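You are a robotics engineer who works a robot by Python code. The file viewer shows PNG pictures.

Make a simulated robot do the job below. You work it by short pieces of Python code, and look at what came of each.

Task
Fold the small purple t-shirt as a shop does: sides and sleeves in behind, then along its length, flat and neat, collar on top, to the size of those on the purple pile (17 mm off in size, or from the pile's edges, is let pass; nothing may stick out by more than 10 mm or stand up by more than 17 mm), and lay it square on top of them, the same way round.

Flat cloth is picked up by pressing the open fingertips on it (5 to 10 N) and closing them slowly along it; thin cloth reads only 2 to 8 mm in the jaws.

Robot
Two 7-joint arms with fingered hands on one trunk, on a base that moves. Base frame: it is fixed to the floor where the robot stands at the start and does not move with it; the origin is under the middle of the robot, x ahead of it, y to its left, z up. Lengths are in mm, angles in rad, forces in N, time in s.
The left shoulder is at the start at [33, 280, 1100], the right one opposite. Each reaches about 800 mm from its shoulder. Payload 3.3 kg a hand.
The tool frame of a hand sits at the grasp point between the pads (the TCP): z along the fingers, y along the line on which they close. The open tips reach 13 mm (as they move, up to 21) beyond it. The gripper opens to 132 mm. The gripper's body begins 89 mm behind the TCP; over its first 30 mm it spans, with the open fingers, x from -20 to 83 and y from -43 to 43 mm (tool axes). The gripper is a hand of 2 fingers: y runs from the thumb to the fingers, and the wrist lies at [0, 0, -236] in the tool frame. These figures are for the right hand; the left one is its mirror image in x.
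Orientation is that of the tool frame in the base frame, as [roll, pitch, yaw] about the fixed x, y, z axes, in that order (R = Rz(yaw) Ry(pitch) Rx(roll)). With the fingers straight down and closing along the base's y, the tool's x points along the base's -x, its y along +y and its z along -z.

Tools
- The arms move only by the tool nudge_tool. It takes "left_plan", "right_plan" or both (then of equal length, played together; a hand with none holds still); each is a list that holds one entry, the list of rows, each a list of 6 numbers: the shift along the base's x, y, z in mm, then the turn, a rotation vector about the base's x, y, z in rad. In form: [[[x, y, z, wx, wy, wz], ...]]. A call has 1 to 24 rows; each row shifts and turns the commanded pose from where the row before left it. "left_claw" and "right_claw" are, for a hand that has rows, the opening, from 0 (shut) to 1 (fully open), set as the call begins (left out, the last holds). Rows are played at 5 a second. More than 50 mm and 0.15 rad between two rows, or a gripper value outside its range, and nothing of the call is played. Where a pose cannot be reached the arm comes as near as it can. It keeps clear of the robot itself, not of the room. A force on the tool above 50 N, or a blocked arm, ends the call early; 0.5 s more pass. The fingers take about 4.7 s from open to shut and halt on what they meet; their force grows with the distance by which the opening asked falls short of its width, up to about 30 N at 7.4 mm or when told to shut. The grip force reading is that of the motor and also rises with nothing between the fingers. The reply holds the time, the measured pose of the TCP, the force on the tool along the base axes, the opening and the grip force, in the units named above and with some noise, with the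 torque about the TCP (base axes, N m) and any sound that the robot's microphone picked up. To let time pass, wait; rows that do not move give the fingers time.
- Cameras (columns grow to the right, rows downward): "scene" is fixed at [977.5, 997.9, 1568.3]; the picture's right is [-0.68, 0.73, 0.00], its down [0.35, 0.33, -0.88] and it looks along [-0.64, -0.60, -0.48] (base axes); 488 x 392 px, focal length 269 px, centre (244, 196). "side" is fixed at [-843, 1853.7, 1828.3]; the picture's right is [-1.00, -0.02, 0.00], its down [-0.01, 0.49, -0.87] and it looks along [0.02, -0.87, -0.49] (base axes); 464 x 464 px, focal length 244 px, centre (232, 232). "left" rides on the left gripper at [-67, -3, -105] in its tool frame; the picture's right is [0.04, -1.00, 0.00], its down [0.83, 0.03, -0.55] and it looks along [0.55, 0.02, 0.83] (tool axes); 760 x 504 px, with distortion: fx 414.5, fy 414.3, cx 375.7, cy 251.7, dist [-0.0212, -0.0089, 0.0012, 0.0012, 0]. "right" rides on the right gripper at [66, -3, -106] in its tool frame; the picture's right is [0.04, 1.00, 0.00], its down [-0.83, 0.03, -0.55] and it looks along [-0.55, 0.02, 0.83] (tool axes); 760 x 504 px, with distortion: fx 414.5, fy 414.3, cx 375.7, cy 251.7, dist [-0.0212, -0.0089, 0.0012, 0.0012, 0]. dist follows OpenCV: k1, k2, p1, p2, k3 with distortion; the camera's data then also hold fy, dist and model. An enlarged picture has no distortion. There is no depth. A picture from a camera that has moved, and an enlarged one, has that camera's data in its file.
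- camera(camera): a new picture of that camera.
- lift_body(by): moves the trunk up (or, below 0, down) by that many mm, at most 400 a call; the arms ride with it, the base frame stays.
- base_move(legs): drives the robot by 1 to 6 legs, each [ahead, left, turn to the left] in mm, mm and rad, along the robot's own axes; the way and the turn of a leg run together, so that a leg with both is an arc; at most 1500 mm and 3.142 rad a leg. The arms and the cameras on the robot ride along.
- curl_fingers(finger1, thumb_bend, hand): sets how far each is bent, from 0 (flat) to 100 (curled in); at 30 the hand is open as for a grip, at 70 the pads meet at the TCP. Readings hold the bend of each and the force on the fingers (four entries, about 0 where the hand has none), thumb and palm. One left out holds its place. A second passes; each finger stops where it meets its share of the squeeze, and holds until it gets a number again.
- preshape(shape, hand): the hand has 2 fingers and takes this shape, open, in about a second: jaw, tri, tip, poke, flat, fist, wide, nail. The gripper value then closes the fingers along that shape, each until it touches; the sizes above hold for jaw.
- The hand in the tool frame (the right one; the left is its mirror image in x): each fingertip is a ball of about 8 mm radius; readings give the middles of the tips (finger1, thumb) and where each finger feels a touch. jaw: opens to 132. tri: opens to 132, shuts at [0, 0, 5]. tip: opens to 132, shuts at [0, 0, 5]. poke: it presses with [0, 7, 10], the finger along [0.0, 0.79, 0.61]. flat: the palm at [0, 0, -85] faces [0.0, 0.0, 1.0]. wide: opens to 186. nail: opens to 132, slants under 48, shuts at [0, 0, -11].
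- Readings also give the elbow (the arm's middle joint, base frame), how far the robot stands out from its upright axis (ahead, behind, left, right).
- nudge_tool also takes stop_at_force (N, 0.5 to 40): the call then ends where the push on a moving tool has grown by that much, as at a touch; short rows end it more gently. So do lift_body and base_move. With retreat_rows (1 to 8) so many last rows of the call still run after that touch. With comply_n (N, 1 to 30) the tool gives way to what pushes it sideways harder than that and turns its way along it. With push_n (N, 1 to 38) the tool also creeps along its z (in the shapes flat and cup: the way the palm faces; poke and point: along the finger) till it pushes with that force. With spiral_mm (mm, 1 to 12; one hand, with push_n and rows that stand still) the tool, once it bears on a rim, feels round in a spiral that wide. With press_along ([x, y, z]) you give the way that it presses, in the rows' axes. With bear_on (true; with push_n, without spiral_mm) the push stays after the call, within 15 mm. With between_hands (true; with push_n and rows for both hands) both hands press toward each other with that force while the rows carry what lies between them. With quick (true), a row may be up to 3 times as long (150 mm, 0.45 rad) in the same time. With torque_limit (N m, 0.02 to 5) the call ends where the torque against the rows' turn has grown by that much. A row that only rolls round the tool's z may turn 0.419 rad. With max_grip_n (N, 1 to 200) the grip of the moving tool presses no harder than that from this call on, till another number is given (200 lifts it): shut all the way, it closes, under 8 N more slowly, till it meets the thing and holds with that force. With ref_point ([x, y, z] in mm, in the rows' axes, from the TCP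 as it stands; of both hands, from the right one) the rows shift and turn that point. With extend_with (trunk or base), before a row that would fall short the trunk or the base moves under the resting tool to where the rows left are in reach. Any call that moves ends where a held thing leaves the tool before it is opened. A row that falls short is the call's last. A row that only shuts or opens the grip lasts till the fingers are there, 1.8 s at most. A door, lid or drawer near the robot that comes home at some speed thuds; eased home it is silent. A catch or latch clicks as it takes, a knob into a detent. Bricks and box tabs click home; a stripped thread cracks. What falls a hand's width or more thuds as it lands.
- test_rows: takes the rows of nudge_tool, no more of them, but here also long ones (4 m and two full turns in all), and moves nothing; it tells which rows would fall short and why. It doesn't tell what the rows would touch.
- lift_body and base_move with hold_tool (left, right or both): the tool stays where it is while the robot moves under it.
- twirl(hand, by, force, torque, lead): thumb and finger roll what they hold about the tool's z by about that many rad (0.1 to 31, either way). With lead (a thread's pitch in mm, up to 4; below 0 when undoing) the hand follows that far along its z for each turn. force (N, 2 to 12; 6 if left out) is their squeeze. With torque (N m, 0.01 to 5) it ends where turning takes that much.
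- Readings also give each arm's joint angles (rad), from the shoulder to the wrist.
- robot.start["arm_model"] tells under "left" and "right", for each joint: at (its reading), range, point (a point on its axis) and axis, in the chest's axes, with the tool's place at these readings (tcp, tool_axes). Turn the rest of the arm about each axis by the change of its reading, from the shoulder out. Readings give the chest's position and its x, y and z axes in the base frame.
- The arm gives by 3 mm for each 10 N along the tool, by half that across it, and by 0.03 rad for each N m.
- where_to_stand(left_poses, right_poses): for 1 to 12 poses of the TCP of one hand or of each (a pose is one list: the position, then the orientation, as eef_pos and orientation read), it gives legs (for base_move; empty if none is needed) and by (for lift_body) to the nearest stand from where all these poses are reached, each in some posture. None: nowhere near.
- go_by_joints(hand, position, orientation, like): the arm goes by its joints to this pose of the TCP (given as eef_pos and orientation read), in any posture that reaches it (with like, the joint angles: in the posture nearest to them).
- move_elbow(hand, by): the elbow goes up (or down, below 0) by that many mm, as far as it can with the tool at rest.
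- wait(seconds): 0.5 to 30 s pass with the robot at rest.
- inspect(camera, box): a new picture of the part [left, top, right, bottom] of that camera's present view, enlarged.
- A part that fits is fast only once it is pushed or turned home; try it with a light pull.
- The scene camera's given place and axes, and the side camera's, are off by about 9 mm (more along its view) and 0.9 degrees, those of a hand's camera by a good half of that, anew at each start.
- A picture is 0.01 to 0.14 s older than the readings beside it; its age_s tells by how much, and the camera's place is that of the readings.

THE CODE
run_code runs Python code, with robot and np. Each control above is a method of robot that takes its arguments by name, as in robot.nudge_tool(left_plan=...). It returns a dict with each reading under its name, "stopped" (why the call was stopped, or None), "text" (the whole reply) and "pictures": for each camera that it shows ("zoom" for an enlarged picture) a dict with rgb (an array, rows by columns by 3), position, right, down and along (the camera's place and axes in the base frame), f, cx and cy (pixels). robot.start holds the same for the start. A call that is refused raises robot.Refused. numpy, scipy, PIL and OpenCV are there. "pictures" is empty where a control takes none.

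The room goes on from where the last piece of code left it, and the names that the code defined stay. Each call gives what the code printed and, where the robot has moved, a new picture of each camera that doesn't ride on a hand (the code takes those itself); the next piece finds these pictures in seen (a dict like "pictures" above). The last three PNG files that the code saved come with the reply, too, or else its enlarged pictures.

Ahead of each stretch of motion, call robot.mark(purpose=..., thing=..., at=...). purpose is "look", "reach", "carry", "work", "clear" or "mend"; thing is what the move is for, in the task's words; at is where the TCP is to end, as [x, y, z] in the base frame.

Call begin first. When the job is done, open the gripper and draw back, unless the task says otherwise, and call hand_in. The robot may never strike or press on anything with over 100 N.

Request:
begin()

```text
The code runs in /workdir/runs/start0.
time: 0.0
left_eef_pos: [454.4, 174.8, 988.1]
left_orientation: [-3.14, -0.002, 3.14]
left_force: [0.0, 0.0, 0.0]
left_torque: [0.0, 0.0, 0.0]
left_finger_gap: 131.8
left_gripper_force: 0.0
left_shape: jaw
left_bend: [30.0, 30.0]
left_finger forces: [0.1, 0.0, 0.0, 0.1, 0.0, 0.0]
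left_fingertips: [[0.4, 73.2, 4.5], [0.5, -74.9, 4.1]]
left_joint angles: [2.381, 0.096, -2.215, 1.281, -1.293, 0.864, -2.086]
left_elbow: [258.0, 286.0, 1286.0]
right_eef_pos: [343.8, -222.2, 1085.7]
right_orientation: [3.14, 0.0, 3.142]
right_force: [0.0, 0.0, 0.0]
right_torque: [0.0, 0.0, 0.0]
right_finger_gap: 131.8
right_gripper_force: 0.0
right_shape: jaw
right_bend: [30.0, 30.0]
right_finger forces: [0.1, 0.0, 0.0, 0.0, 0.1, 0.0]
right_fingertips: [[0.0, 74.2, 5.2], [-0.1, -73.7, 4.8]]
right_joint angles: [2.815, 0.321, -2.197, 1.716, -1.339, 1.056, 1.148]
right_elbow: [155.0, -351.0, 1356.0]
trunk travel left (down, up): [-382.0, 379.0]
robot x, y, heading: [-1.5, 2.7, 0.002]
stands out: [550.0, 280.0, 360.0, 420.0]
chest position: [16.8, -0.4, 1099.9]
chest axes: [[0.998, 0.0, -0.064], [0.0, 1.0, 0.0003], [0.064, -0.0003, 0.998]]
at 0 s; pictures: scene, side
```

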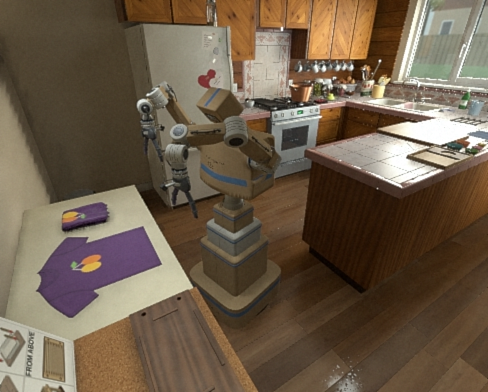

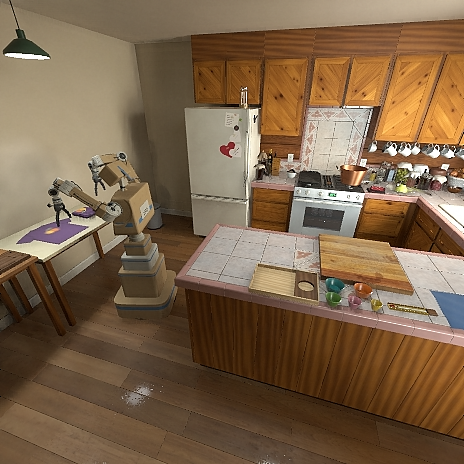

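```python
from PIL import Image
import cv2, json
print(robot.start.keys())
def save(p,name,scale=1):
    im=Image.fromarray(np.asarray(p['rgb']).astype(np.uint8))
    if scale!=1: im=im.resize((int(im.width*scale),int(im.height*scale)),Image.LANCZOS)
    im.save(name)
r=robot.inspect(camera='scene',box=[10,180,190,330]); z1=r['pictures']['zoom']; save(z1,'z1.png')
print({k:v for k,v in z1.items() if k!='rgb'}, z1['rgb'].shape)
r=robot.camera(camera='left'); L0=r['pictures']['left']; save(L0,'l.png')
print({k:v for k,v in L0.items() if k!='rgb'})
r=robot.camera(camera='right'); R0=r['pictures']['right']; save(R0,'r.png')
print({k:v for k,v in R0.items() if k!='rgb'})
print(robot.start['arm_model'])
```

```text
dict_keys(['stopped', 'text', 'time', 'left_eef_pos', 'left_orientation', 'left_force', 'left_torque', 'left_finger_gap', 'left_gripper_force', 'left_shape', 'left_bend', 'left_finger forces', 'left_fingertips', 'left_joint angles', 'left_elbow', 'right_eef_pos', 'right_orientation', 'right_force', 'right_torque', 'right_finger_gap', 'right_gripper_force', 'right_shape', 'right_bend', 'right_finger forces', 'right_fingertips', 'right_joint angles', 'right_elbow', 'trunk travel left (down, up)', 'robot x, y, heading', 'stands out', 'chest position', 'chest axes', 'pictures', 'arm_model'])
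{'position': array([ 977.5,  997.9, 1568.3]), 'right': array([-0.6846,  0.7289,  0.    ]), 'down': array([ 0.3522,  0.3308, -0.8755]), 'along': array([-0.6382, -0.5994, -0.4832]), 'f': 703.2, 'cx': 620.3, 'cy': 41.8, 'age_s': 0.049} (392, 488, 3)
{'position': array([ 522.7,  172.8, 1094. ]), 'right': array([-0.042 , -0.9991,  0.001 ]), 'down': array([-0.832 ,  0.0355,  0.5536]), 'along': array([-0.5532,  0.0225, -0.8327]), 'f': 414.5, 'cx': 375.7, 'cy': 251.7, 'fy': 414.3, 'dist': array([-0.0212, -0.0089,  0.0012,  0.0012,  0.    ]), 'model': 'radial', 'age_s': 0.026}
{'position': array([ 276.7, -225.6, 1192.3]), 'right': array([-0.0408,  0.9992,  0.0013]), 'down': array([0.832 , 0.0332, 0.5537]), 'along': array([ 0.5532,  0.0237, -0.8327]), 'f': 414.5, 'cx': 375.7, 'cy': 251.7, 'fy': 414.3, 'dist': array([-0.0212, -0.0089,  0.0012,  0.0012,  0.    ]), 'model': 'radial', 'age_s': 0.033}
{'left': {'at': [2.38098, 0.09652, -2.21412, 1.28072, -1.29311, 0.86359, -2.08567], 'range': [[-1.15192, 2.96706], [-0.40143, 2.56563], [-2.56563, 2.56563], [0.03491, 2.51327], [-1.46608, 1.46608], [-2.00713, 2.00713], [-3.00197, 3.00197]], 'point': [[15.8, 214.5, 0.7], [15.8, 280.6, 0.7], [75.5, 289.0, 63.9], [228.6, 286.2, 201.3], [374.7, 149.6, 197.3], [424.5, 175.9, 154.5], [428.1, 175.8, 99.6]], 'axis': [[0.0, -1.0, 0.0003], [-0.727, 0.0003, 0.6866], [-0.6834, -0.0965, -0.7236], [0.542, 0.5969, -0.5915], [-0.515, -0.3204, -0.7951], [-0.49, 0.8711, -0.0336], [-0.0655, 0.0017, 0.9979]], 'slides': [False, False, False, False, False, False, False], 'tcp': [440.0, 175.5, -81.4], 'tool_axes': [[-0.9979, 0.0014, -0.0655], [0.0015, 1.0, -0.0016], [0.0655, -0.0017, -0.9979]]}, 'right': {'at': [2.81574, 0.32201, -2.19754, 1.71531, -1.33954, 1.05662, 1.14808], 'range': [[-1.15192, 2.96706], [-0.40143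, 2.56563], [-2.56563, 2.56563], [0.03491, 2.51327], [-1.46608, 1.46608], [-2.00713, 2.00713], [-3.00197, 3.00197]], 'point': [[15.8, -213.8, 0.8], [15.8, -279.8, 0.9], [42.0, -307.5, 79.5], [121.3, -350.1, 264.5], [248.6, -196.3, 275.5], [307.1, -221.6, 244.6], [310.8, -221.5, 189.7]], 'axis': [[0.0, -1.0, 0.0003], [0.9486, -0.0001, -0.3166], [0.3003, -0.3161, 0.8999], [-0.7096, 0.5565, 0.4323], [0.3889, -0.2023, 0.8988], [0.4093, 0.912, 0.0281], [0.0673, 0.0005, -0.9977]], 'slides': [False, False, False, False, False, False, False], 'tcp': [323.0, -221.4, 8.8], 'tool_axes': [[-0.9977, 0.0, -0.0673], [0.0, 1.0, 0.0005], [0.0673, 0.0005, -0.9977]]}}
at 0 s; pictures: z1.png, l.png, r.png
```

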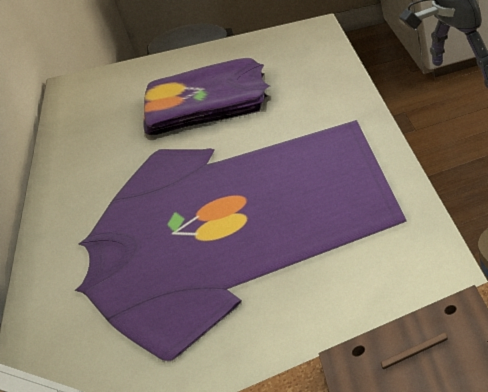

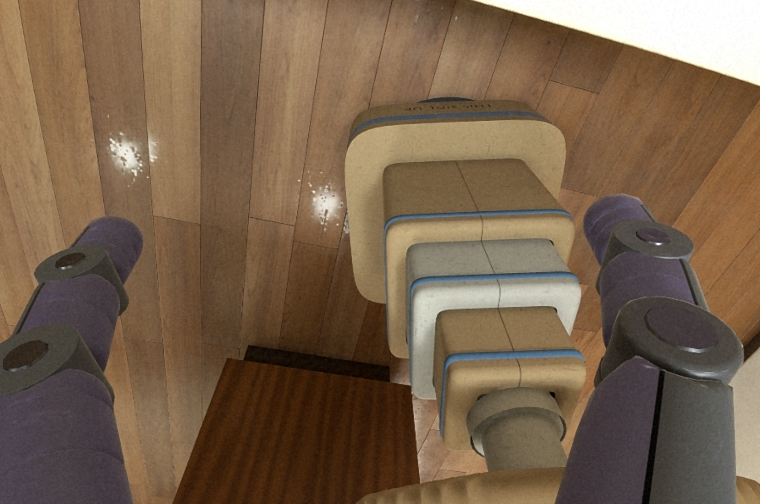

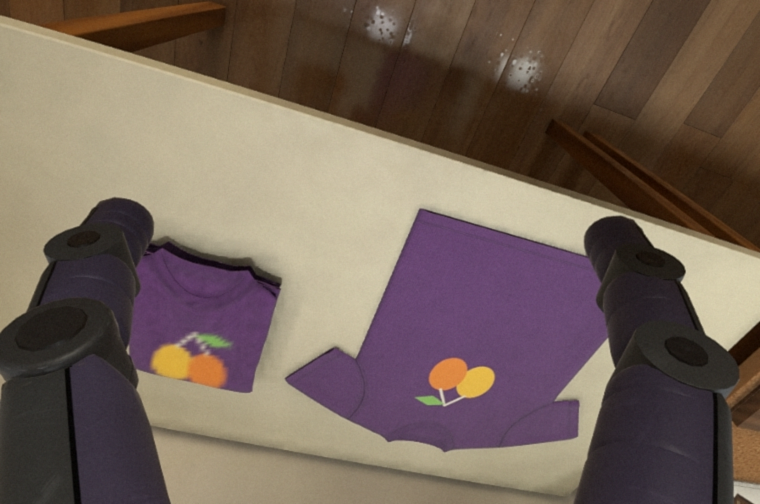

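```python
r=robot.inspect(camera='right',box=[110,215,310,415]); zp=r['pictures']['zoom']; save(zp,'z1.png')
print({k:v for k,v in zp.items() if k!='rgb'}, zp['rgb'].shape)
r=robot.inspect(camera='right',box=[270,190,630,470]); zs=r['pictures']['zoom']; save(zs,'z2.png')
print({k:v for k,v in zs.items() if k!='rgb'}, zs['rgb'].shape)
r=robot.inspect(camera='scene',box=[50,190,125,245]); zq=r['pictures']['zoom']; save(zq,'z3.png',2)
print({k:v for k,v in zq.items() if k!='rgb'}, zq['rgb'].shape)
```

```text
{'position': array([ 276.7, -225.6, 1192.3]), 'right': array([-0.0408,  0.9992,  0.0013]), 'down': array([0.832 , 0.0332, 0.5537]), 'along': array([ 0.5532,  0.0237, -0.8327]), 'f': 1029.3, 'cx': 797.2, 'cy': 92.8, 'age_s': 0.033} (505, 760, 3)
{'position': array([ 276.7, -225.6, 1192.3]), 'right': array([-0.0408,  0.9992,  0.0013]), 'down': array([0.832 , 0.0332, 0.5537]), 'along': array([ 0.5532,  0.0237, -0.8327]), 'f': 736.4, 'cx': 245.5, 'cy': 110.9, 'age_s': 0.033} (505, 760, 3)
{'position': array([ 977.5,  997.9, 1568.3]), 'right': array([-0.6846,  0.7289,  0.    ]), 'down': array([ 0.3522,  0.3308, -0.8755]), 'along': array([-0.6382, -0.5994, -0.4832]), 'f': 1750.7, 'cx': 1262.3, 'cy': 56.1, 'age_s': 0.049} (392, 488, 3)
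at 0 s; pictures: z1.png, z2.png, z3.png
```

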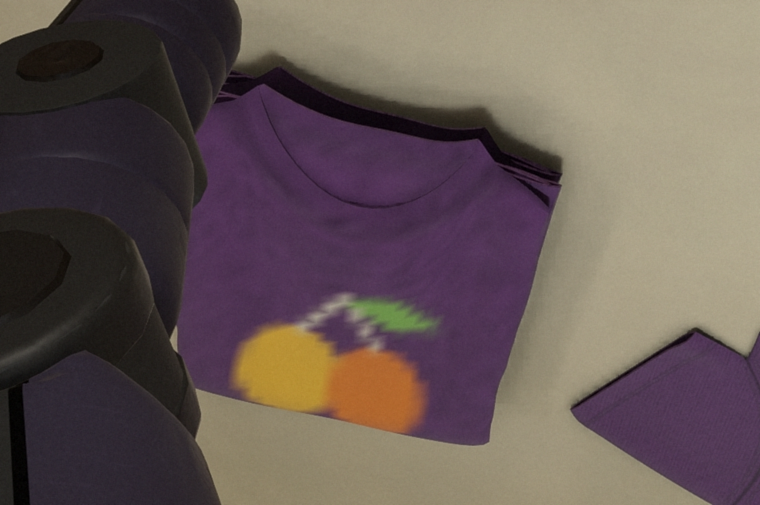

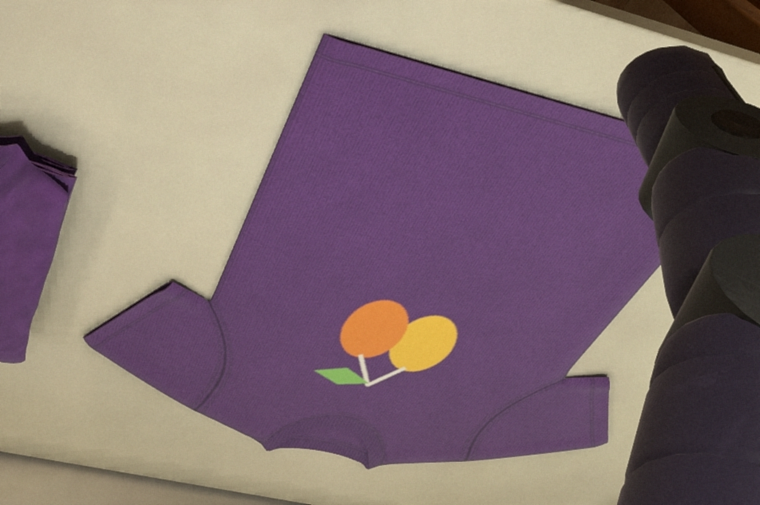

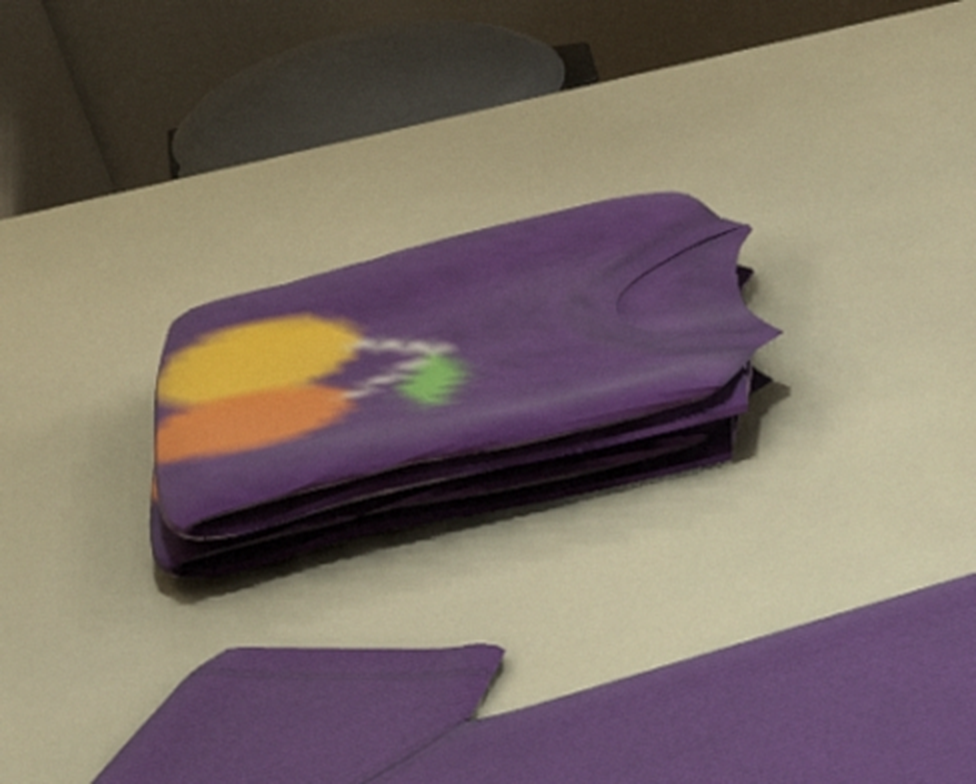

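```python
def ray(p,u,v):
    if 'dist' in p and p.get('dist') is not None:
        K=np.array([[p['f'],0,p['cx']],[0,p.get('fy',p['f']),p['cy']],[0,0,1.]])
        x,y=cv2.undistortPoints(np.array([[[u,v]]],float),K,np.array(p['dist'],float))[0,0]
    else:
        x=(u-p['cx'])/p['f']; y=(v-p['cy'])/p['f']
    d=np.array(p['along'])+x*np.array(p['right'])+y*np.array(p['down'])
    return np.array(p['position'],float), d/np.linalg.norm(d)
def onz(p,u,v,z):
    o,d=ray(p,u,v); return o+d*(z-o[2])/d[2]
def tri(obs):
    A=np.zeros((3,3));b=np.zeros(3);rs=[]
    for p,u,v in obs:
        o,d=ray(p,u,v);M=np.eye(3)-np.outer(d,d);A+=M;b+=M@o;rs.append((o,M))
    X=np.linalg.solve(A,b)
    return X,[round(float(np.linalg.norm(M@(X-o))),1) for o,M in rs]
def proj(p,X):
    X=np.atleast_2d(X)-np.array(p['position'])
    c=np.stack([X@np.array(p['right']),X@np.array(p['down']),X@np.array(p['along'])],1)
    x=c[:,0]/c[:,2];y=c[:,1]/c[:,2]
    if p.get('dist') is not None:
        k1,k2,p1,p2,k3=p['dist'];r2=x*x+y*y;f=1+k1*r2+k2*r2*r2
        x,y=x*f+2*p1*x*y+p2*(r2+2*x*x),y*f+p1*(r2+2*y*y)+2*p2*x*y
    return np.stack([x*p['f']+p['cx'],y*p.get('fy',p['f'])+p['cy']],1)
np.set_printoptions(precision=1,suppress=True)
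pts={'hemR':((358,121),(325,34)),'slRout':((160,150),(84,338)),'slRlow':((214,149),(173,280)),'pitR':((212,163),(211,300)),
'colR':((79,243),(267,449)),'colL':((76,290),(369,467)),'slLout':((170,361),(607,443)),'slLlow':((242,301),(609,376)),'pitL':((227,288),(566,377))}
for k,(a,b) in pts.items():
    print(k,*tri([(z1,*a),(zs,*b)]))
for k,(a,b) in {'pcolL':((782/2,331/2),(480,140)),'pcolR':((751/2,228/2),(262,84)),'pfarL':((185/2,535/2),(489,443))}.items():
    print(k,*tri([(zq,*a),(zp,*b)]))
```

```text
hemR [ 500.7 -162.9  759.1] [0.8, 0.8]
slRout [ 801.7 -343.   763.9] [3.4, 3.4]
slRlow [ 731.  -266.5  764.3] [0.3, 0.3]
pitR [ 750.2 -232.9  763.2] [3.2, 3.2]
colR [ 966.8 -174.4  763.2] [1.7, 1.7]
colL [994.6 -67.8 763.5] [1.5, 1.5]
slLout [941.5 162.2 765.5] [0.6, 0.6]
slLlow [838.1 131.3 765.4] [0.3, 0.3]
pitL [842.8  92.3 765.1] [0.8, 0.8]
pcolL [ 578.3 -366.8  788.7] [0.1, 0.1]
pcolR [ 550.6 -465.1  786.6] [0.7, 0.7]
pfarL [ 796.5 -386.1  793.3] [3.7, 3.7]
at 0 s; pictures: none, as the robot has not moved
```

```python
from PIL import ImageDraw
def ortho(p,z,x0=380,x1=1100,y0=-650,y1=300,s=1.0,grid=50,name=None,frame=None):
    # picture: up = +x, left = +y
    xs=np.arange(x1,x0,-1/s); ys=np.arange(y1,y0,-1/s)
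    X,Y=np.meshgrid(xs,ys,indexing='ij')
    P=np.stack([X.ravel(),Y.ravel(),np.full(X.size,z)],1)
    if frame is not None: P=frame(P)
    uv=proj(p,P).astype(np.float32)
    dep=(P-np.array(p['position']))@np.array(p['along'])
    uv[dep<1]=-10
    im=cv2.remap(np.asarray(p['rgb']).astype(np.uint8),uv[:,0].reshape(X.shape),uv[:,1].reshape(X.shape),cv2.INTER_CUBIC)
    im=Image.fromarray(im)
    if grid:
        d=ImageDraw.Draw(im,'RGBA')
        for x in range(int(np.ceil(x0/grid))*grid,int(x1),grid):
            d.line([(0,(x1-x)*s),(im.width,(x1-x)*s)],fill=(0,255,255,70)); d.text((2,(x1-x)*s),str(x),fill=(255,0,0,255))
        for y in range(int(np.ceil(y0/grid))*grid,int(y1),grid):
            d.line([((y1-y)*s,0),((y1-y)*s,im.height)],fill=(0,255,255,70)); d.text(((y1-y)*s+2,2),str(y),fill=(255,0,0,255))
    if name: im.save(name)
    return im
ortho(z1,762,name='o1.png',s=1.1); ortho(R0,762,name='o2.png',s=1.1)
r=robot.inspect(camera='side',box=[0,180,130,310]); zd=r['pictures']['zoom']; save(zd,'z3.png',2)
```

```text
at 0 s; pictures: o1.png, o2.png, z3.png
```

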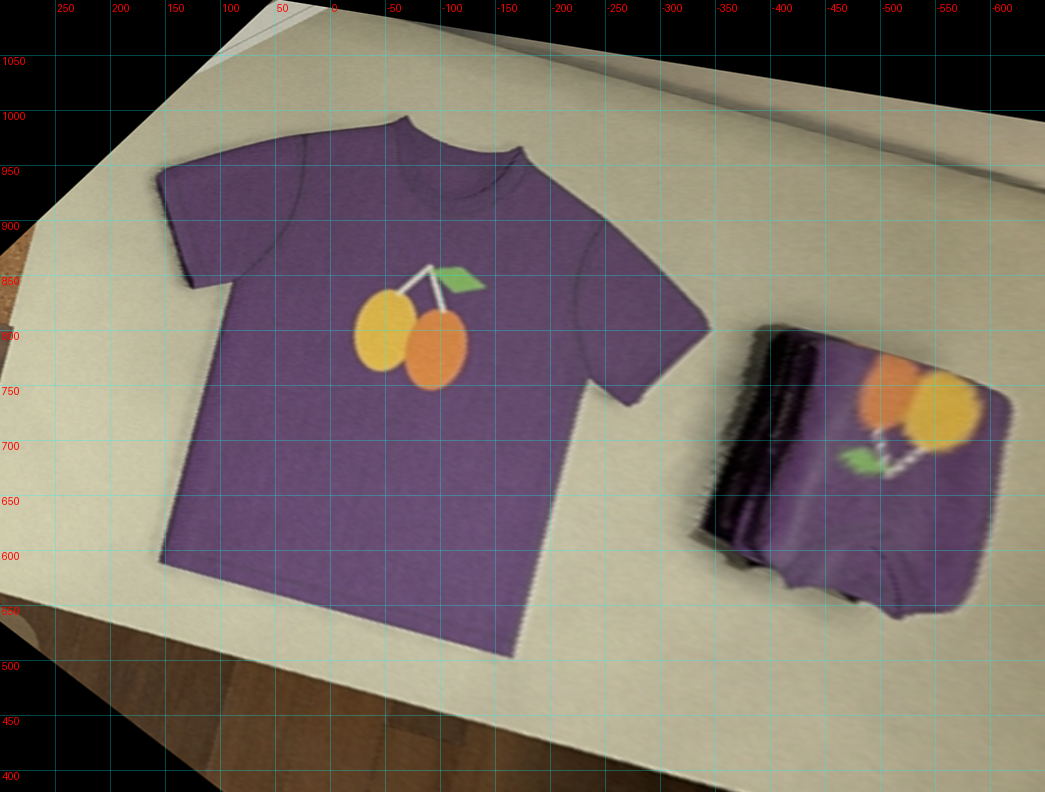

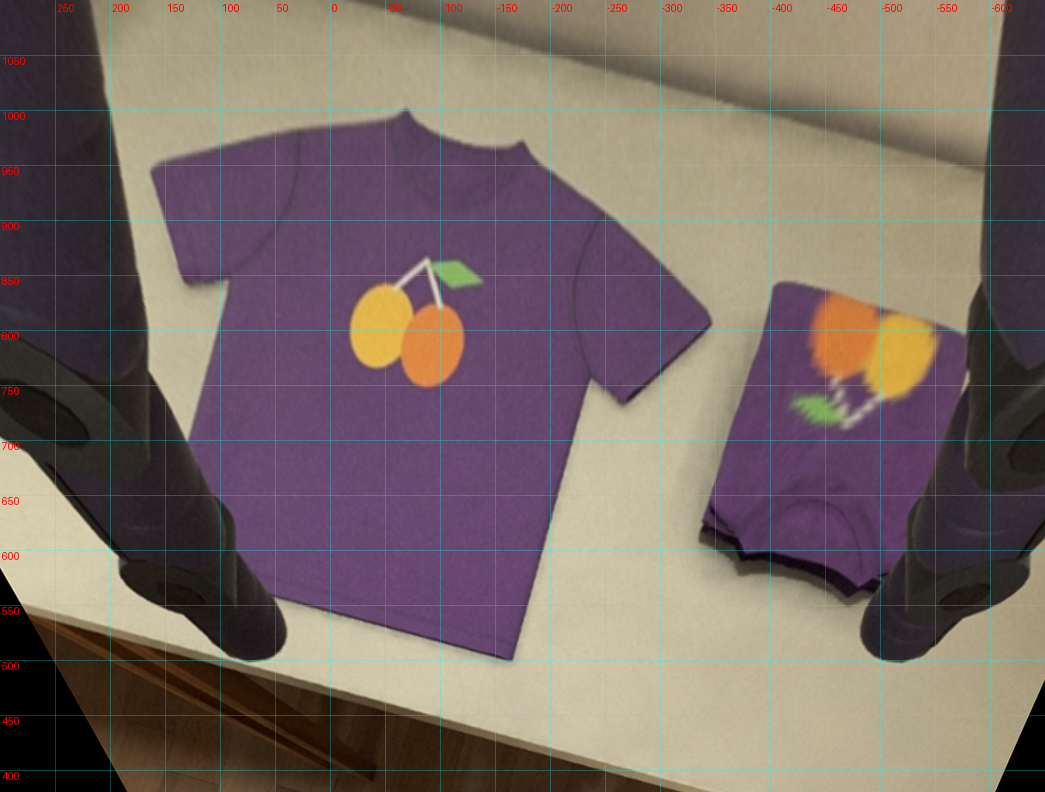

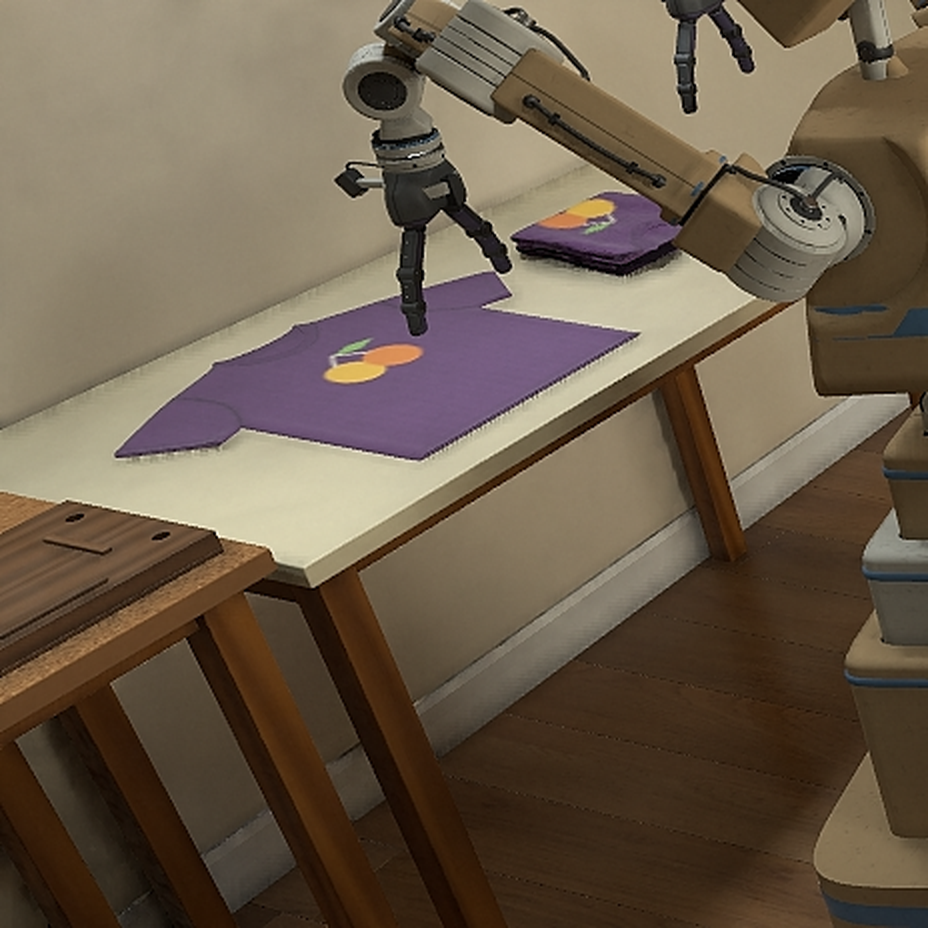

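```python
r=robot.inspect(camera='side',box=[85,160,215,330]); zb=r['pictures']['zoom']; save(zb,'z1.png',2)
r=robot.inspect(camera='scene',box=[150,80,330,330]); zc=r['pictures']['zoom']; save(zc,'z2.png',2)
print({k:v for k,v in zb.items() if k!='rgb'});print({k:v for k,v in zc.items() if k!='rgb'})
# table edge from right camera
e1=onz(R0,20,27,760); e2=onz(R0,560,196,760); e3=onz(R0,750,253,760)
print(e1,e2,e3, np.degrees(np.arctan2(e3[0]-e1[0],e3[1]-e1[1])))
TH=-np.radians(15.0)
U=np.array([np.cos(TH),np.sin(TH),0]);V=np.array([-np.sin(TH),np.cos(TH),0]);Z=np.array([0,0,1.])
RT=np.stack([U,V,Z],1)
def T2B(p): return np.asarray(p,float)@RT.T
def B2T(p): return np.asarray(p,float)@RT
print('edge',B2T(e1),B2T(e2),B2T(e3))
for k,(a,b) in pts.items():
    print(k,B2T(tri([(z1,*a),(zs,*b)])[0]),B2T(onz(zs,*b,763)),B2T(onz(z1,*a,763)))
print('hemL',B2T(onz(z1,406,221,763)))
r=robot.inspect(camera='right',box=[370,405,470,465]); zcol=r['pictures']['zoom']; save(zcol,'z3.png')
```

```text
{'position': array([-843. , 1853.7, 1828.3]), 'right': array([-1., -0.,  0.]), 'down': array([-0. ,  0.5, -0.9]), 'along': array([ 0. , -0.9, -0.5]), 'f': 667.0, 'cx': 455.8, 'cy': 196.5, 'age_s': 0.049}
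{'position': array([ 977.5,  997.9, 1568.3]), 'right': array([-0.7,  0.7,  0. ]), 'down': array([ 0.4,  0.3, -0.9]), 'along': array([-0.6, -0.6, -0.5]), 'f': 421.9, 'cx': 250.3, 'cy': 181.9, 'age_s': 0.049}
[ 321.7 -560.4  760. ] [478.   -3.9 760. ] [546.1 266.7 760. ] 15.18080242942633
edge [ 455.7 -458.   760. ] [462.8 119.9 760. ] [458.4 399.  760. ]
hemR [525.8 -27.7 759.1] [524.8 -29.  763. ] [525.9 -21.1 763. ]
slRout [ 863.1 -123.8  763.9] [ 869.4 -124.9  763. ] [ 860.8 -120.1  763. ]
slRlow [775.1 -68.2 764.3] [775.9 -67.9 763. ] [775.5 -70.7 763. ]
pitR [784.9 -30.8 763.2] [789.6 -31.4 763. ] [782.5 -26.8 763. ]
colR [979.   81.8 763.2] [982.1  81.9 763. ] [977.6  83.9 763. ]
colL [978.2 192.  763.5] [981.5 192.6 763. ] [977.1 193.2 763. ]
slLout [867.4 400.4 765.5] [871.5 403.8 763. ] [867.4 398.3 763. ]
slLlow [775.6 343.7 765.4] [778.4 346.5 763. ] [775.6 341.3 763. ]
pitL [790.2 307.3 765.1] [791.5 309.4 763. ] [791.1 304.2 763. ]
hemL [529.2 304.7 763. ]
at 0 s; pictures: z1.png, z2.png, z3.png
```

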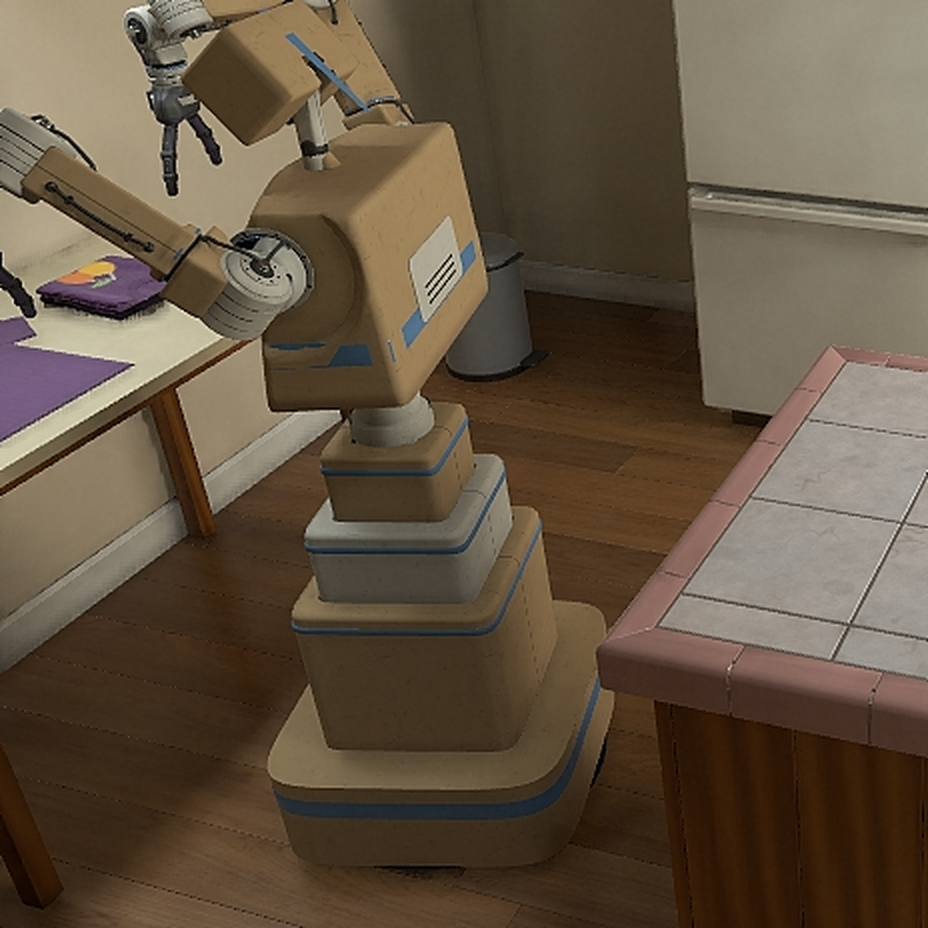

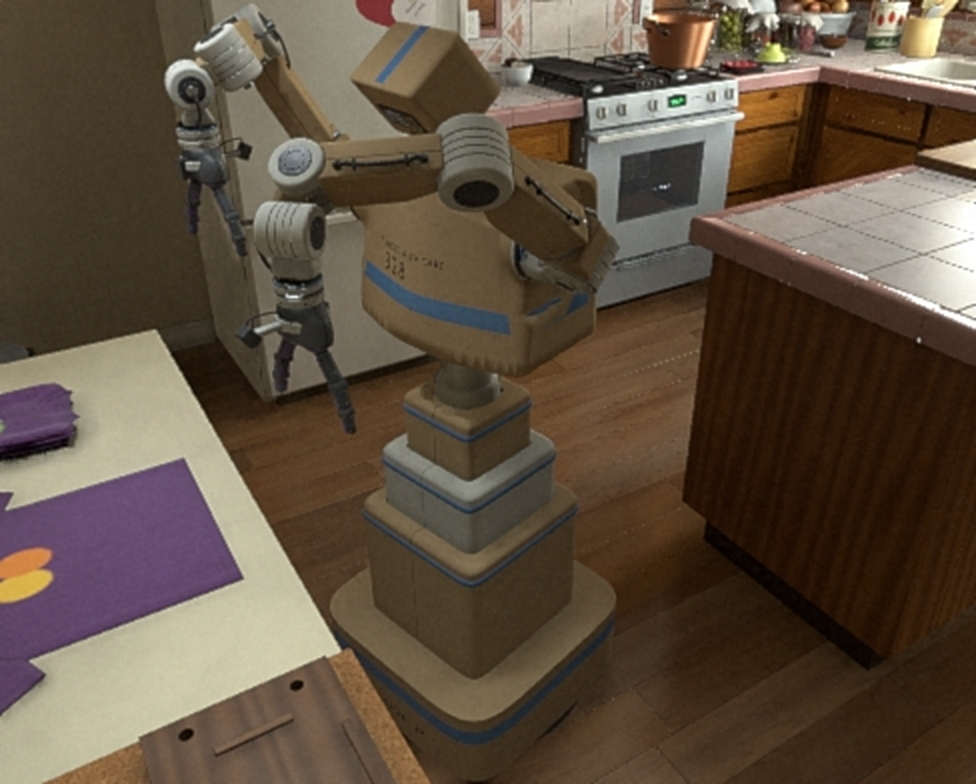

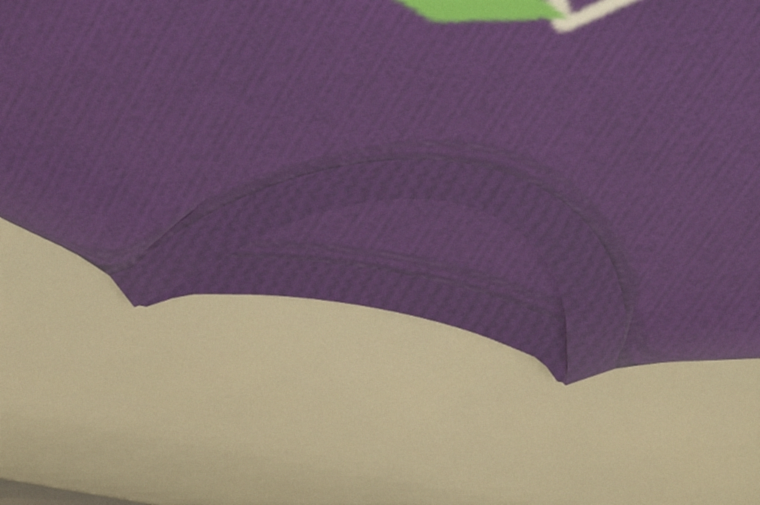

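```python
np.set_printoptions(precision=2,suppress=True)
def orthoT(p,z,u0,u1,v0,v1,s=1.0,grid=50,name=None):
    return ortho(p,z,u0,u1,v0,v1,s,grid,name,frame=T2B)
a=orthoT(zp,790,620,920,-420,-120,s=2.5,grid=25); b=orthoT(zq,790,620,920,-420,-120,s=2.5,grid=25)
im=Image.new('RGB',(1500,750)); im.paste(a,(0,0)); im.paste(b,(750,0)); im.save('o1.png')
# robot body: points on known planes
def ony(p,u,v,y):
    o,d=ray(p,u,v); return o+d*(y-o[1])/d[1]
for n,a_,b_ in [('chest front-left-bottom',(272,408),(530,372)),('chest back-left-bottom',(398,408),(594,330)),('top box FL',(323,466),(470,440)),('top box BL',(432,472),(530,402)),('grey FL',(306,545),(472,510)),('low FL',(293,624),(474,585))]:
    print(n,*tri([(zb,a_[0]/2,a_[1]/2),(zc,b_[0]/2,b_[1]/2)]))
from scipy.spatial.transform import Rotation as Rot
def rpy(R): return Rot.from_matrix(R).as_euler('xyz')
def Rm(o): return Rot.from_euler('xyz',o).as_matrix()
def toolR(zdir,ydir):
    z=np.array(zdir,float);z/=np.linalg.norm(z);y=np.array(ydir,float);y-=z*(y@z);y/=np.linalg.norm(y)
    return np.stack([np.cross(y,z),y,z],1)
def pose(pT,RTool): return [float(x) for x in list(T2B(pT))+list(rpy(RT@RTool))]
for tilt in (0,20,40):
    t=np.radians(tilt); R=toolR([np.sin(t),0,-np.cos(t)],[0,1,0])
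    r=robot.where_to_stand(left_poses=[pose([945,46,770],R)],right_poses=[pose([545,46,770],toolR([0,0,-1],[0,1,0]))])
    print(tilt,r['text'])
```

```text
chest front-left-bottom [ 89.36 230.97 899.41] [6.3, 6.3]
chest back-left-bottom [-88.36 223.99 902.44] [10.8, 10.8]
top box FL [105.98 106.61 721.73] [4.2, 4.2]
top box BL [-63.51 101.8  716.55] [10.2, 10.2]
grey FL [141.43 145.89 602.88] [7.5, 7.5]
low FL [176.09 182.14 472.51] [6.5, 6.5]
0 legs: None
by: None
20 legs: None
by: None
40 legs: None
by: None
at 0 s; pictures: scene, side, o1.png
```

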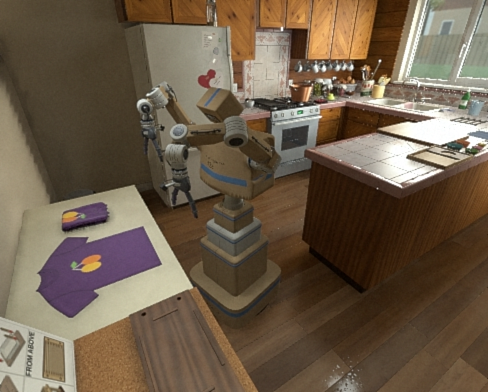

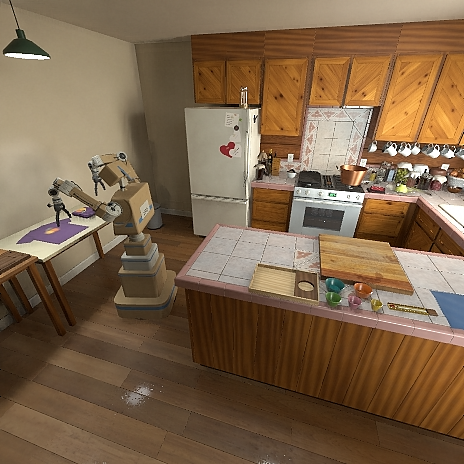

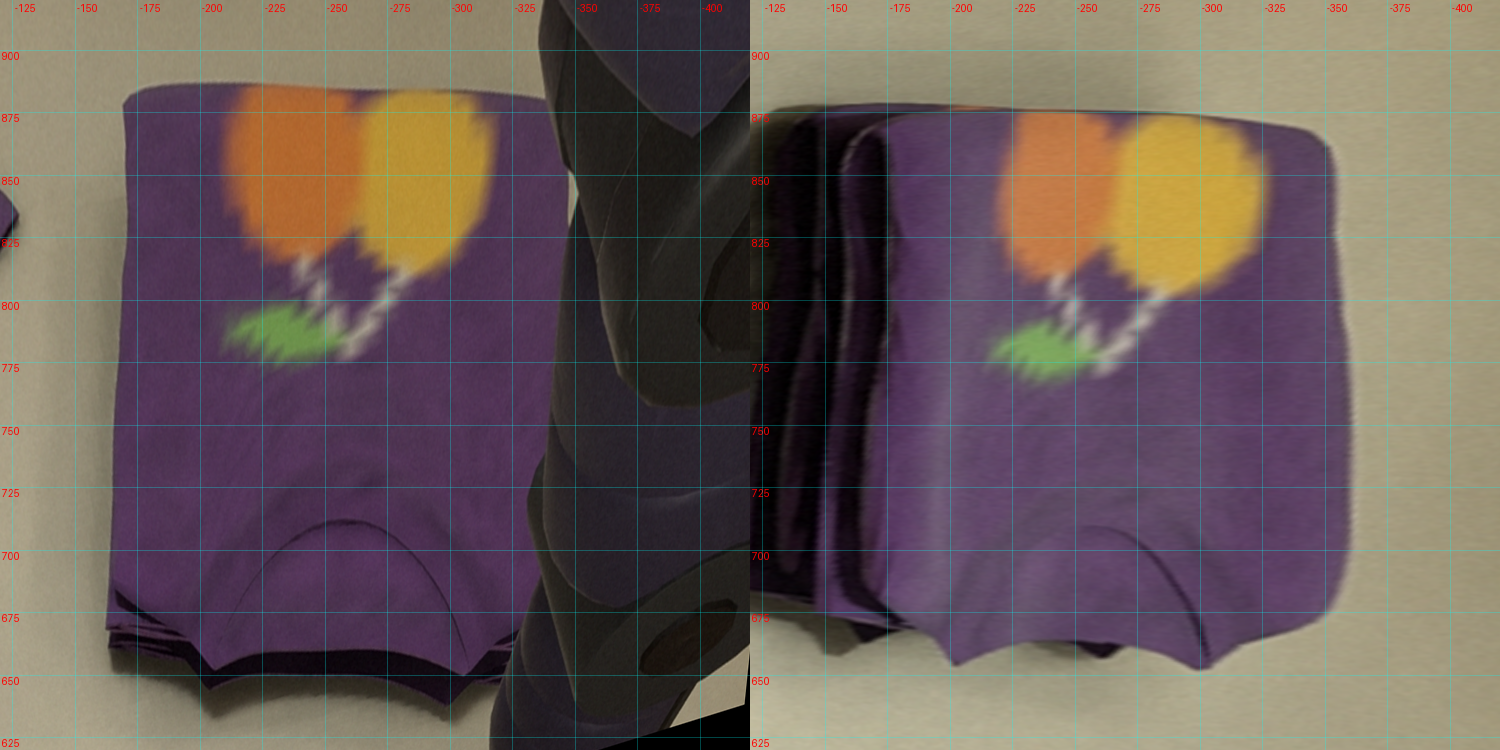

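```python
from scipy.optimize import least_squares
AM=robot.start['arm_model']
def rod(a,t):
    K=np.array([[0,-a[2],a[1]],[a[2],0,-a[0]],[-a[1],a[0],0]]); return np.eye(3)+np.sin(t)*K+(1-np.cos(t))*K@K
class Arm:
    def __init__(s,m):
        s.q0=np.array(m['at']);s.rng=np.array(m['range']);s.p=np.array(m['point']);s.a=np.array(m['axis']);s.a/=np.linalg.norm(s.a,axis=1)[:,None]
        s.tcp=np.array(m['tcp']);s.R0=Rot.from_matrix(np.array(m['tool_axes']).T).as_matrix()
    def fk(s,q):
        R=np.eye(3);t=np.zeros(3);P=[];A=[]
        for i in range(7):
            P.append(R@s.p[i]+t);A.append(R@s.a[i])
            Ri=rod(s.a[i],q[i]-s.q0[i]); t=t+R@(s.p[i]-Ri@s.p[i]); R=R@Ri
        return R@s.tcp+t,R@s.R0,np.array(P),np.array(A)
    def ik(s,p,R,q,iters=80,marg=0.04):
        q=np.array(q,float);lo=s.rng[:,0]+marg;hi=s.rng[:,1]-marg
        for it in range(iters):
            x,Rx,P,A=s.fk(q)
            e=np.r_[(p-x)/300,Rot.from_matrix(R@Rx.T).as_rotvec()]
            if np.linalg.norm(e)<1e-3: break
            J=np.r_[np.cross(A,x-P).T/300,A.T]
            w=np.ones(7)
            for k in range(3):
                Jw=J*w; dq=w*(Jw.T@np.linalg.solve(Jw@Jw.T+0.002*np.eye(6),e))
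                bad=((q<=lo+1e-6)&(dq<0))|((q>=hi-1e-6)&(dq>0))
                if not bad.any(): break
                w[bad]=0
            m=np.abs(dq).max()
            if m>0.3:dq*=0.3/m
            q=np.clip(q+dq,lo,hi)
        x,Rx,P,A=s.fk(q)
        return q,np.linalg.norm(p-x),np.linalg.norm(Rot.from_matrix(R@Rx.T).as_rotvec()),P
ARM={h:Arm(AM[h]) for h in('left','right')}
A=ARM['left']
for q3 in (0.035,0.3,0.6,1.28,2.5):
    q=A.q0.copy();q[3]=q3;x,R,P,_=A.fk(q);print(q3,np.linalg.norm(P[5]-P[1]),np.linalg.norm(P[3]-P[1]),np.linalg.norm(P[5]-P[3]),np.linalg.norm(x-P[5]))
x,R,P,Ax=A.fk(np.zeros(7));print(x,R,P,Ax)
x,R,P,Ax=ARM['right'].fk(np.zeros(7));print(x,R,P,Ax)
for uu in (700,800,900,1000):
    print(uu,robot.where_to_stand(left_poses=[[uu,280,770,3.1416,0,3.1416]])['text'].replace('\n',' '))
print(robot.test_rows(left_plan=[[[200,100,-218,0,0,0]]])['text'])
print(robot.test_rows(left_plan=[[[100,100,-218,0,0,0]]])['text'])
```

```text
0.035 514.0593545523975 292.4988205104424 229.6369743747727 236.40900998058433
0.3 515.9965834107064 292.4988205104424 229.63697437477265 236.40900998058436
0.6 507.6897182334063 292.4988205104424 229.63697437477265 236.40900998058424
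1.28 449.14645232244436 292.4988205104424 229.63697437477273 236.4090099805843
2.5 235.28397755639176 292.4988205104424 229.63697437477268 236.4090099805843
[  18.71  280.3  -795.64] [[-0.  1.  0.]
 [ 1.  0. -0.]
 [-0.  0. -1.]] [[  15.8   214.5     0.7 ]
 [  15.81  280.6     0.67]
 [  16.14  280.54  -86.68]
 [  45.15  280.42 -290.35]
 [  17.59  280.33 -488.5 ]
 [  17.81  280.36 -559.24]
 [  18.03  280.36 -614.25]] [[ 0. -1.  0.]
 [ 1.  0.  0.]
 [-0.  0.  1.]
 [-0. -1.  0.]
 [ 1.  0.  0.]
 [ 0. -1.  0.]
 [-0.  0.  1.]]
[  18.8  -280.11 -795.48] [[-0.  1.  0.]
 [ 1.  0. -0.]
 [-0.  0. -1.]] [[  15.8  -213.8     0.8 ]
 [  15.83 -279.8     0.74]
 [  16.18 -279.91  -86.61]
 [  45.34 -279.94 -290.28]
 [  17.76 -279.99 -488.32]
 [  17.92 -280.01 -559.15]
 [  18.15 -280.08 -614.17]] [[ 0. -1.  0.]
 [-1. -0. -0.]
 [ 0. -0. -1.]
 [-0. -1.  0.]
 [-1.  0. -0.]
 [ 0. -1.  0.]
 [ 0. -0. -1.]]
700 legs: [[225.0, 0.0, 0.0]] by: 0.0
800 legs: [[300.0, 0.0, 0.0]] by: -100.0
900 legs: [[300.0, 0.0, 0.0], [0.0, 0.0, -0.524]] by: 0.0
1000 legs: [[375.0, 0.0, 0.0], [0.0, 0.0, -0.524]] by: -100.0
left hand would fall short: row 1 (row 1: joint 3 at its end (1 is at the shoulder); short by 176.0 mm and 0.0 rad; no clear posture reaches the last pose from here; it does with the base 100.0 mm ahead and 0.0 to the left and the trunk moved by -150.0; it does with the tool turned by [0.0, -0.524, 0.0] rad about the base axes; with extend_with the robot looks for a place from which the rows are in reach)
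left fingertips at the last pose, as now bent (base frame): [[653.0, 349.0, 766.0], [653.0, 200.0, 766.0]]
every row is in reach
left fingertips at the last pose, as now bent (base frame): [[553.0, 349.0, 766.0], [553.0, 200.0, 766.0]]
at 0 s; pictures: scene, side
```

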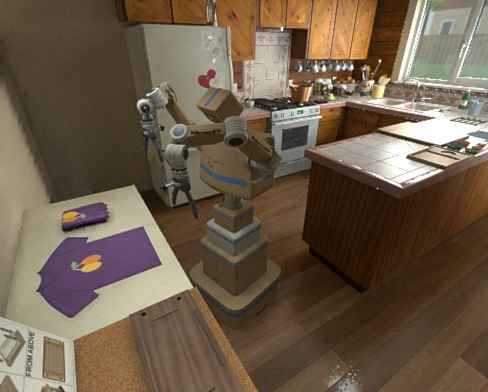

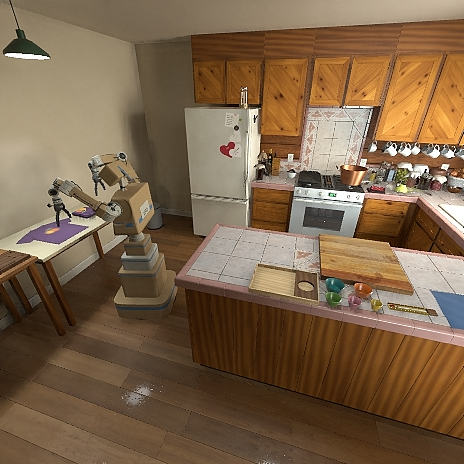

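```python
ST=robot.start
def cur(h,st=None):
    st=st or ST
    return np.array(st[h+'_eef_pos'],float),Rm(st[h+'_orientation'])
def rows_to(p0,R0_,poses):
    rows=[]
    for p,R in poses:
        rows.append([float(x) for x in np.r_[p-p0,Rot.from_matrix(R@R0_.T).as_rotvec()]]);p0,R0_=p,R
    return rows
D=toolR([0,0,-1],[0,1,0])
for h,yy in(('right',0),('left',0)):
  for zz in (770,1000,1140):
    p0,R0_=cur(h)
    ps=[(np.array([400.,yy*0+(-20 if h=='right' else 20),zz]),D)]+[(np.array([x,(-20 if h=='right' else 20),zz],float),D) for x in range(340,120,-20)]
    t=robot.test_rows(**{h+'_plan':[rows_to(p0,R0_,ps)]})['text']
    print(h,zz,t[:500],'\n')
# legs
print('left front leg foot',B2T(onz(R0,551,126,0)),'other',B2T(onz(R0,588,135,0)),'right leg foot',B2T(onz(R0,222,12,0)))
print('table left front corner',B2T(onz(zd,305/2,567/2,760)), 'right corners',B2T(onz(z1,334,14,760)),B2T(onz(z1,46,77,760)))
print('left end', B2T(onz(z1,250,388,760)),B2T(onz(z1,487,282,760)))
```

```text
right 770 right hand would fall short: row 9, 11, 12 (row 9: the arm would meet the robot's body; short by 10.0 mm and 0.0 rad; the last pose is in reach with the trunk moved by 150.0 mm; with extend_with the robot looks for a place from which the rows are in reach)
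right fingertips at the last pose, as now bent (base frame): [[139.0, 54.0, 766.0], [139.0, -94.0, 766.0]] 

right 1000 right hand would fall short: row 9, 10, 11, 12 (row 9: the arm would meet the robot's body; short by 20.0 mm and 0.0 rad; the last pose is in reach with the trunk moved by 350.0 mm; with extend_with the robot looks for a place from which the rows are in reach)
right fingertips at the last pose, as now bent (base frame): [[139.0, 54.0, 996.0], [139.0, -94.0, 996.0]] 

right 1140 right hand would fall short: row 1, 9, 10, 11, 12 (row 1: the arm would meet the robot's body; short by 49.0 mm and 0.0 rad; no clear posture reaches the last pose from here; it does with the base -71.0 mm ahead and 71.0 to the left; with extend_with the robot looks for a place from which the rows are in reach)
right fingertips at the last pose, as now bent (base frame): [[139.0, 54.0, 1136.0], [139.0, -94.0, 1136.0]] 

left 770 left hand would fall short: row 10, 11, 12 (row 10: the arm would meet the robot's body; short by 18.0 mm and 0.0 rad; the last pose is in reach with the trunk moved by 150.0 mm; with extend_with the robot looks for a place from which the rows are in reach)
left fingertips at the last pose, as now bent (base frame): [[139.0, 94.0, 766.0], [139.0, -55.0, 766.0]] 

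left 1000 left hand would fall short: row 8, 9, 10, 11, 12 (row 8: the arm would meet the robot's body; short by 14.0 mm and 0.0 rad; the last pose is in reach with the trunk moved by 350.0 mm; with extend_with the robot looks for a place from which the rows are in reach)
left fingertips at the last pose, as now bent (base frame): [[139.0, 94.0, 996.0], [139.0, -55.0, 996.0]] 

left 1140 left hand would fall short: row 1, 11, 12 (row 1: the arm would meet the robot's body; short by 78.0 mm and 0.0 rad; no clear posture reaches the last pose from here; it does with the base -100.0 mm ahead and 0.0 to the left; with extend_with the robot looks for a place from which the rows are in reach)
left fingertips at the last pose, as now bent (base frame): [[139.0, 94.0, 1136.0], [139.0, -55.0, 1136.0]] 

left front leg foot [514.38 444.72   0.  ] other [504.51 562.4    0.  ] right leg foot [ 503.88 -495.35    0.  ]
table left front corner [481.86 523.93 760.  ] right corners [ 460.06 -539.76  760.  ] [1062.53 -552.84  760.  ]
left end [784.57 492.42 760.  ] [465.57 489.71 760.  ]
at 0 s; pictures: scene, side
```

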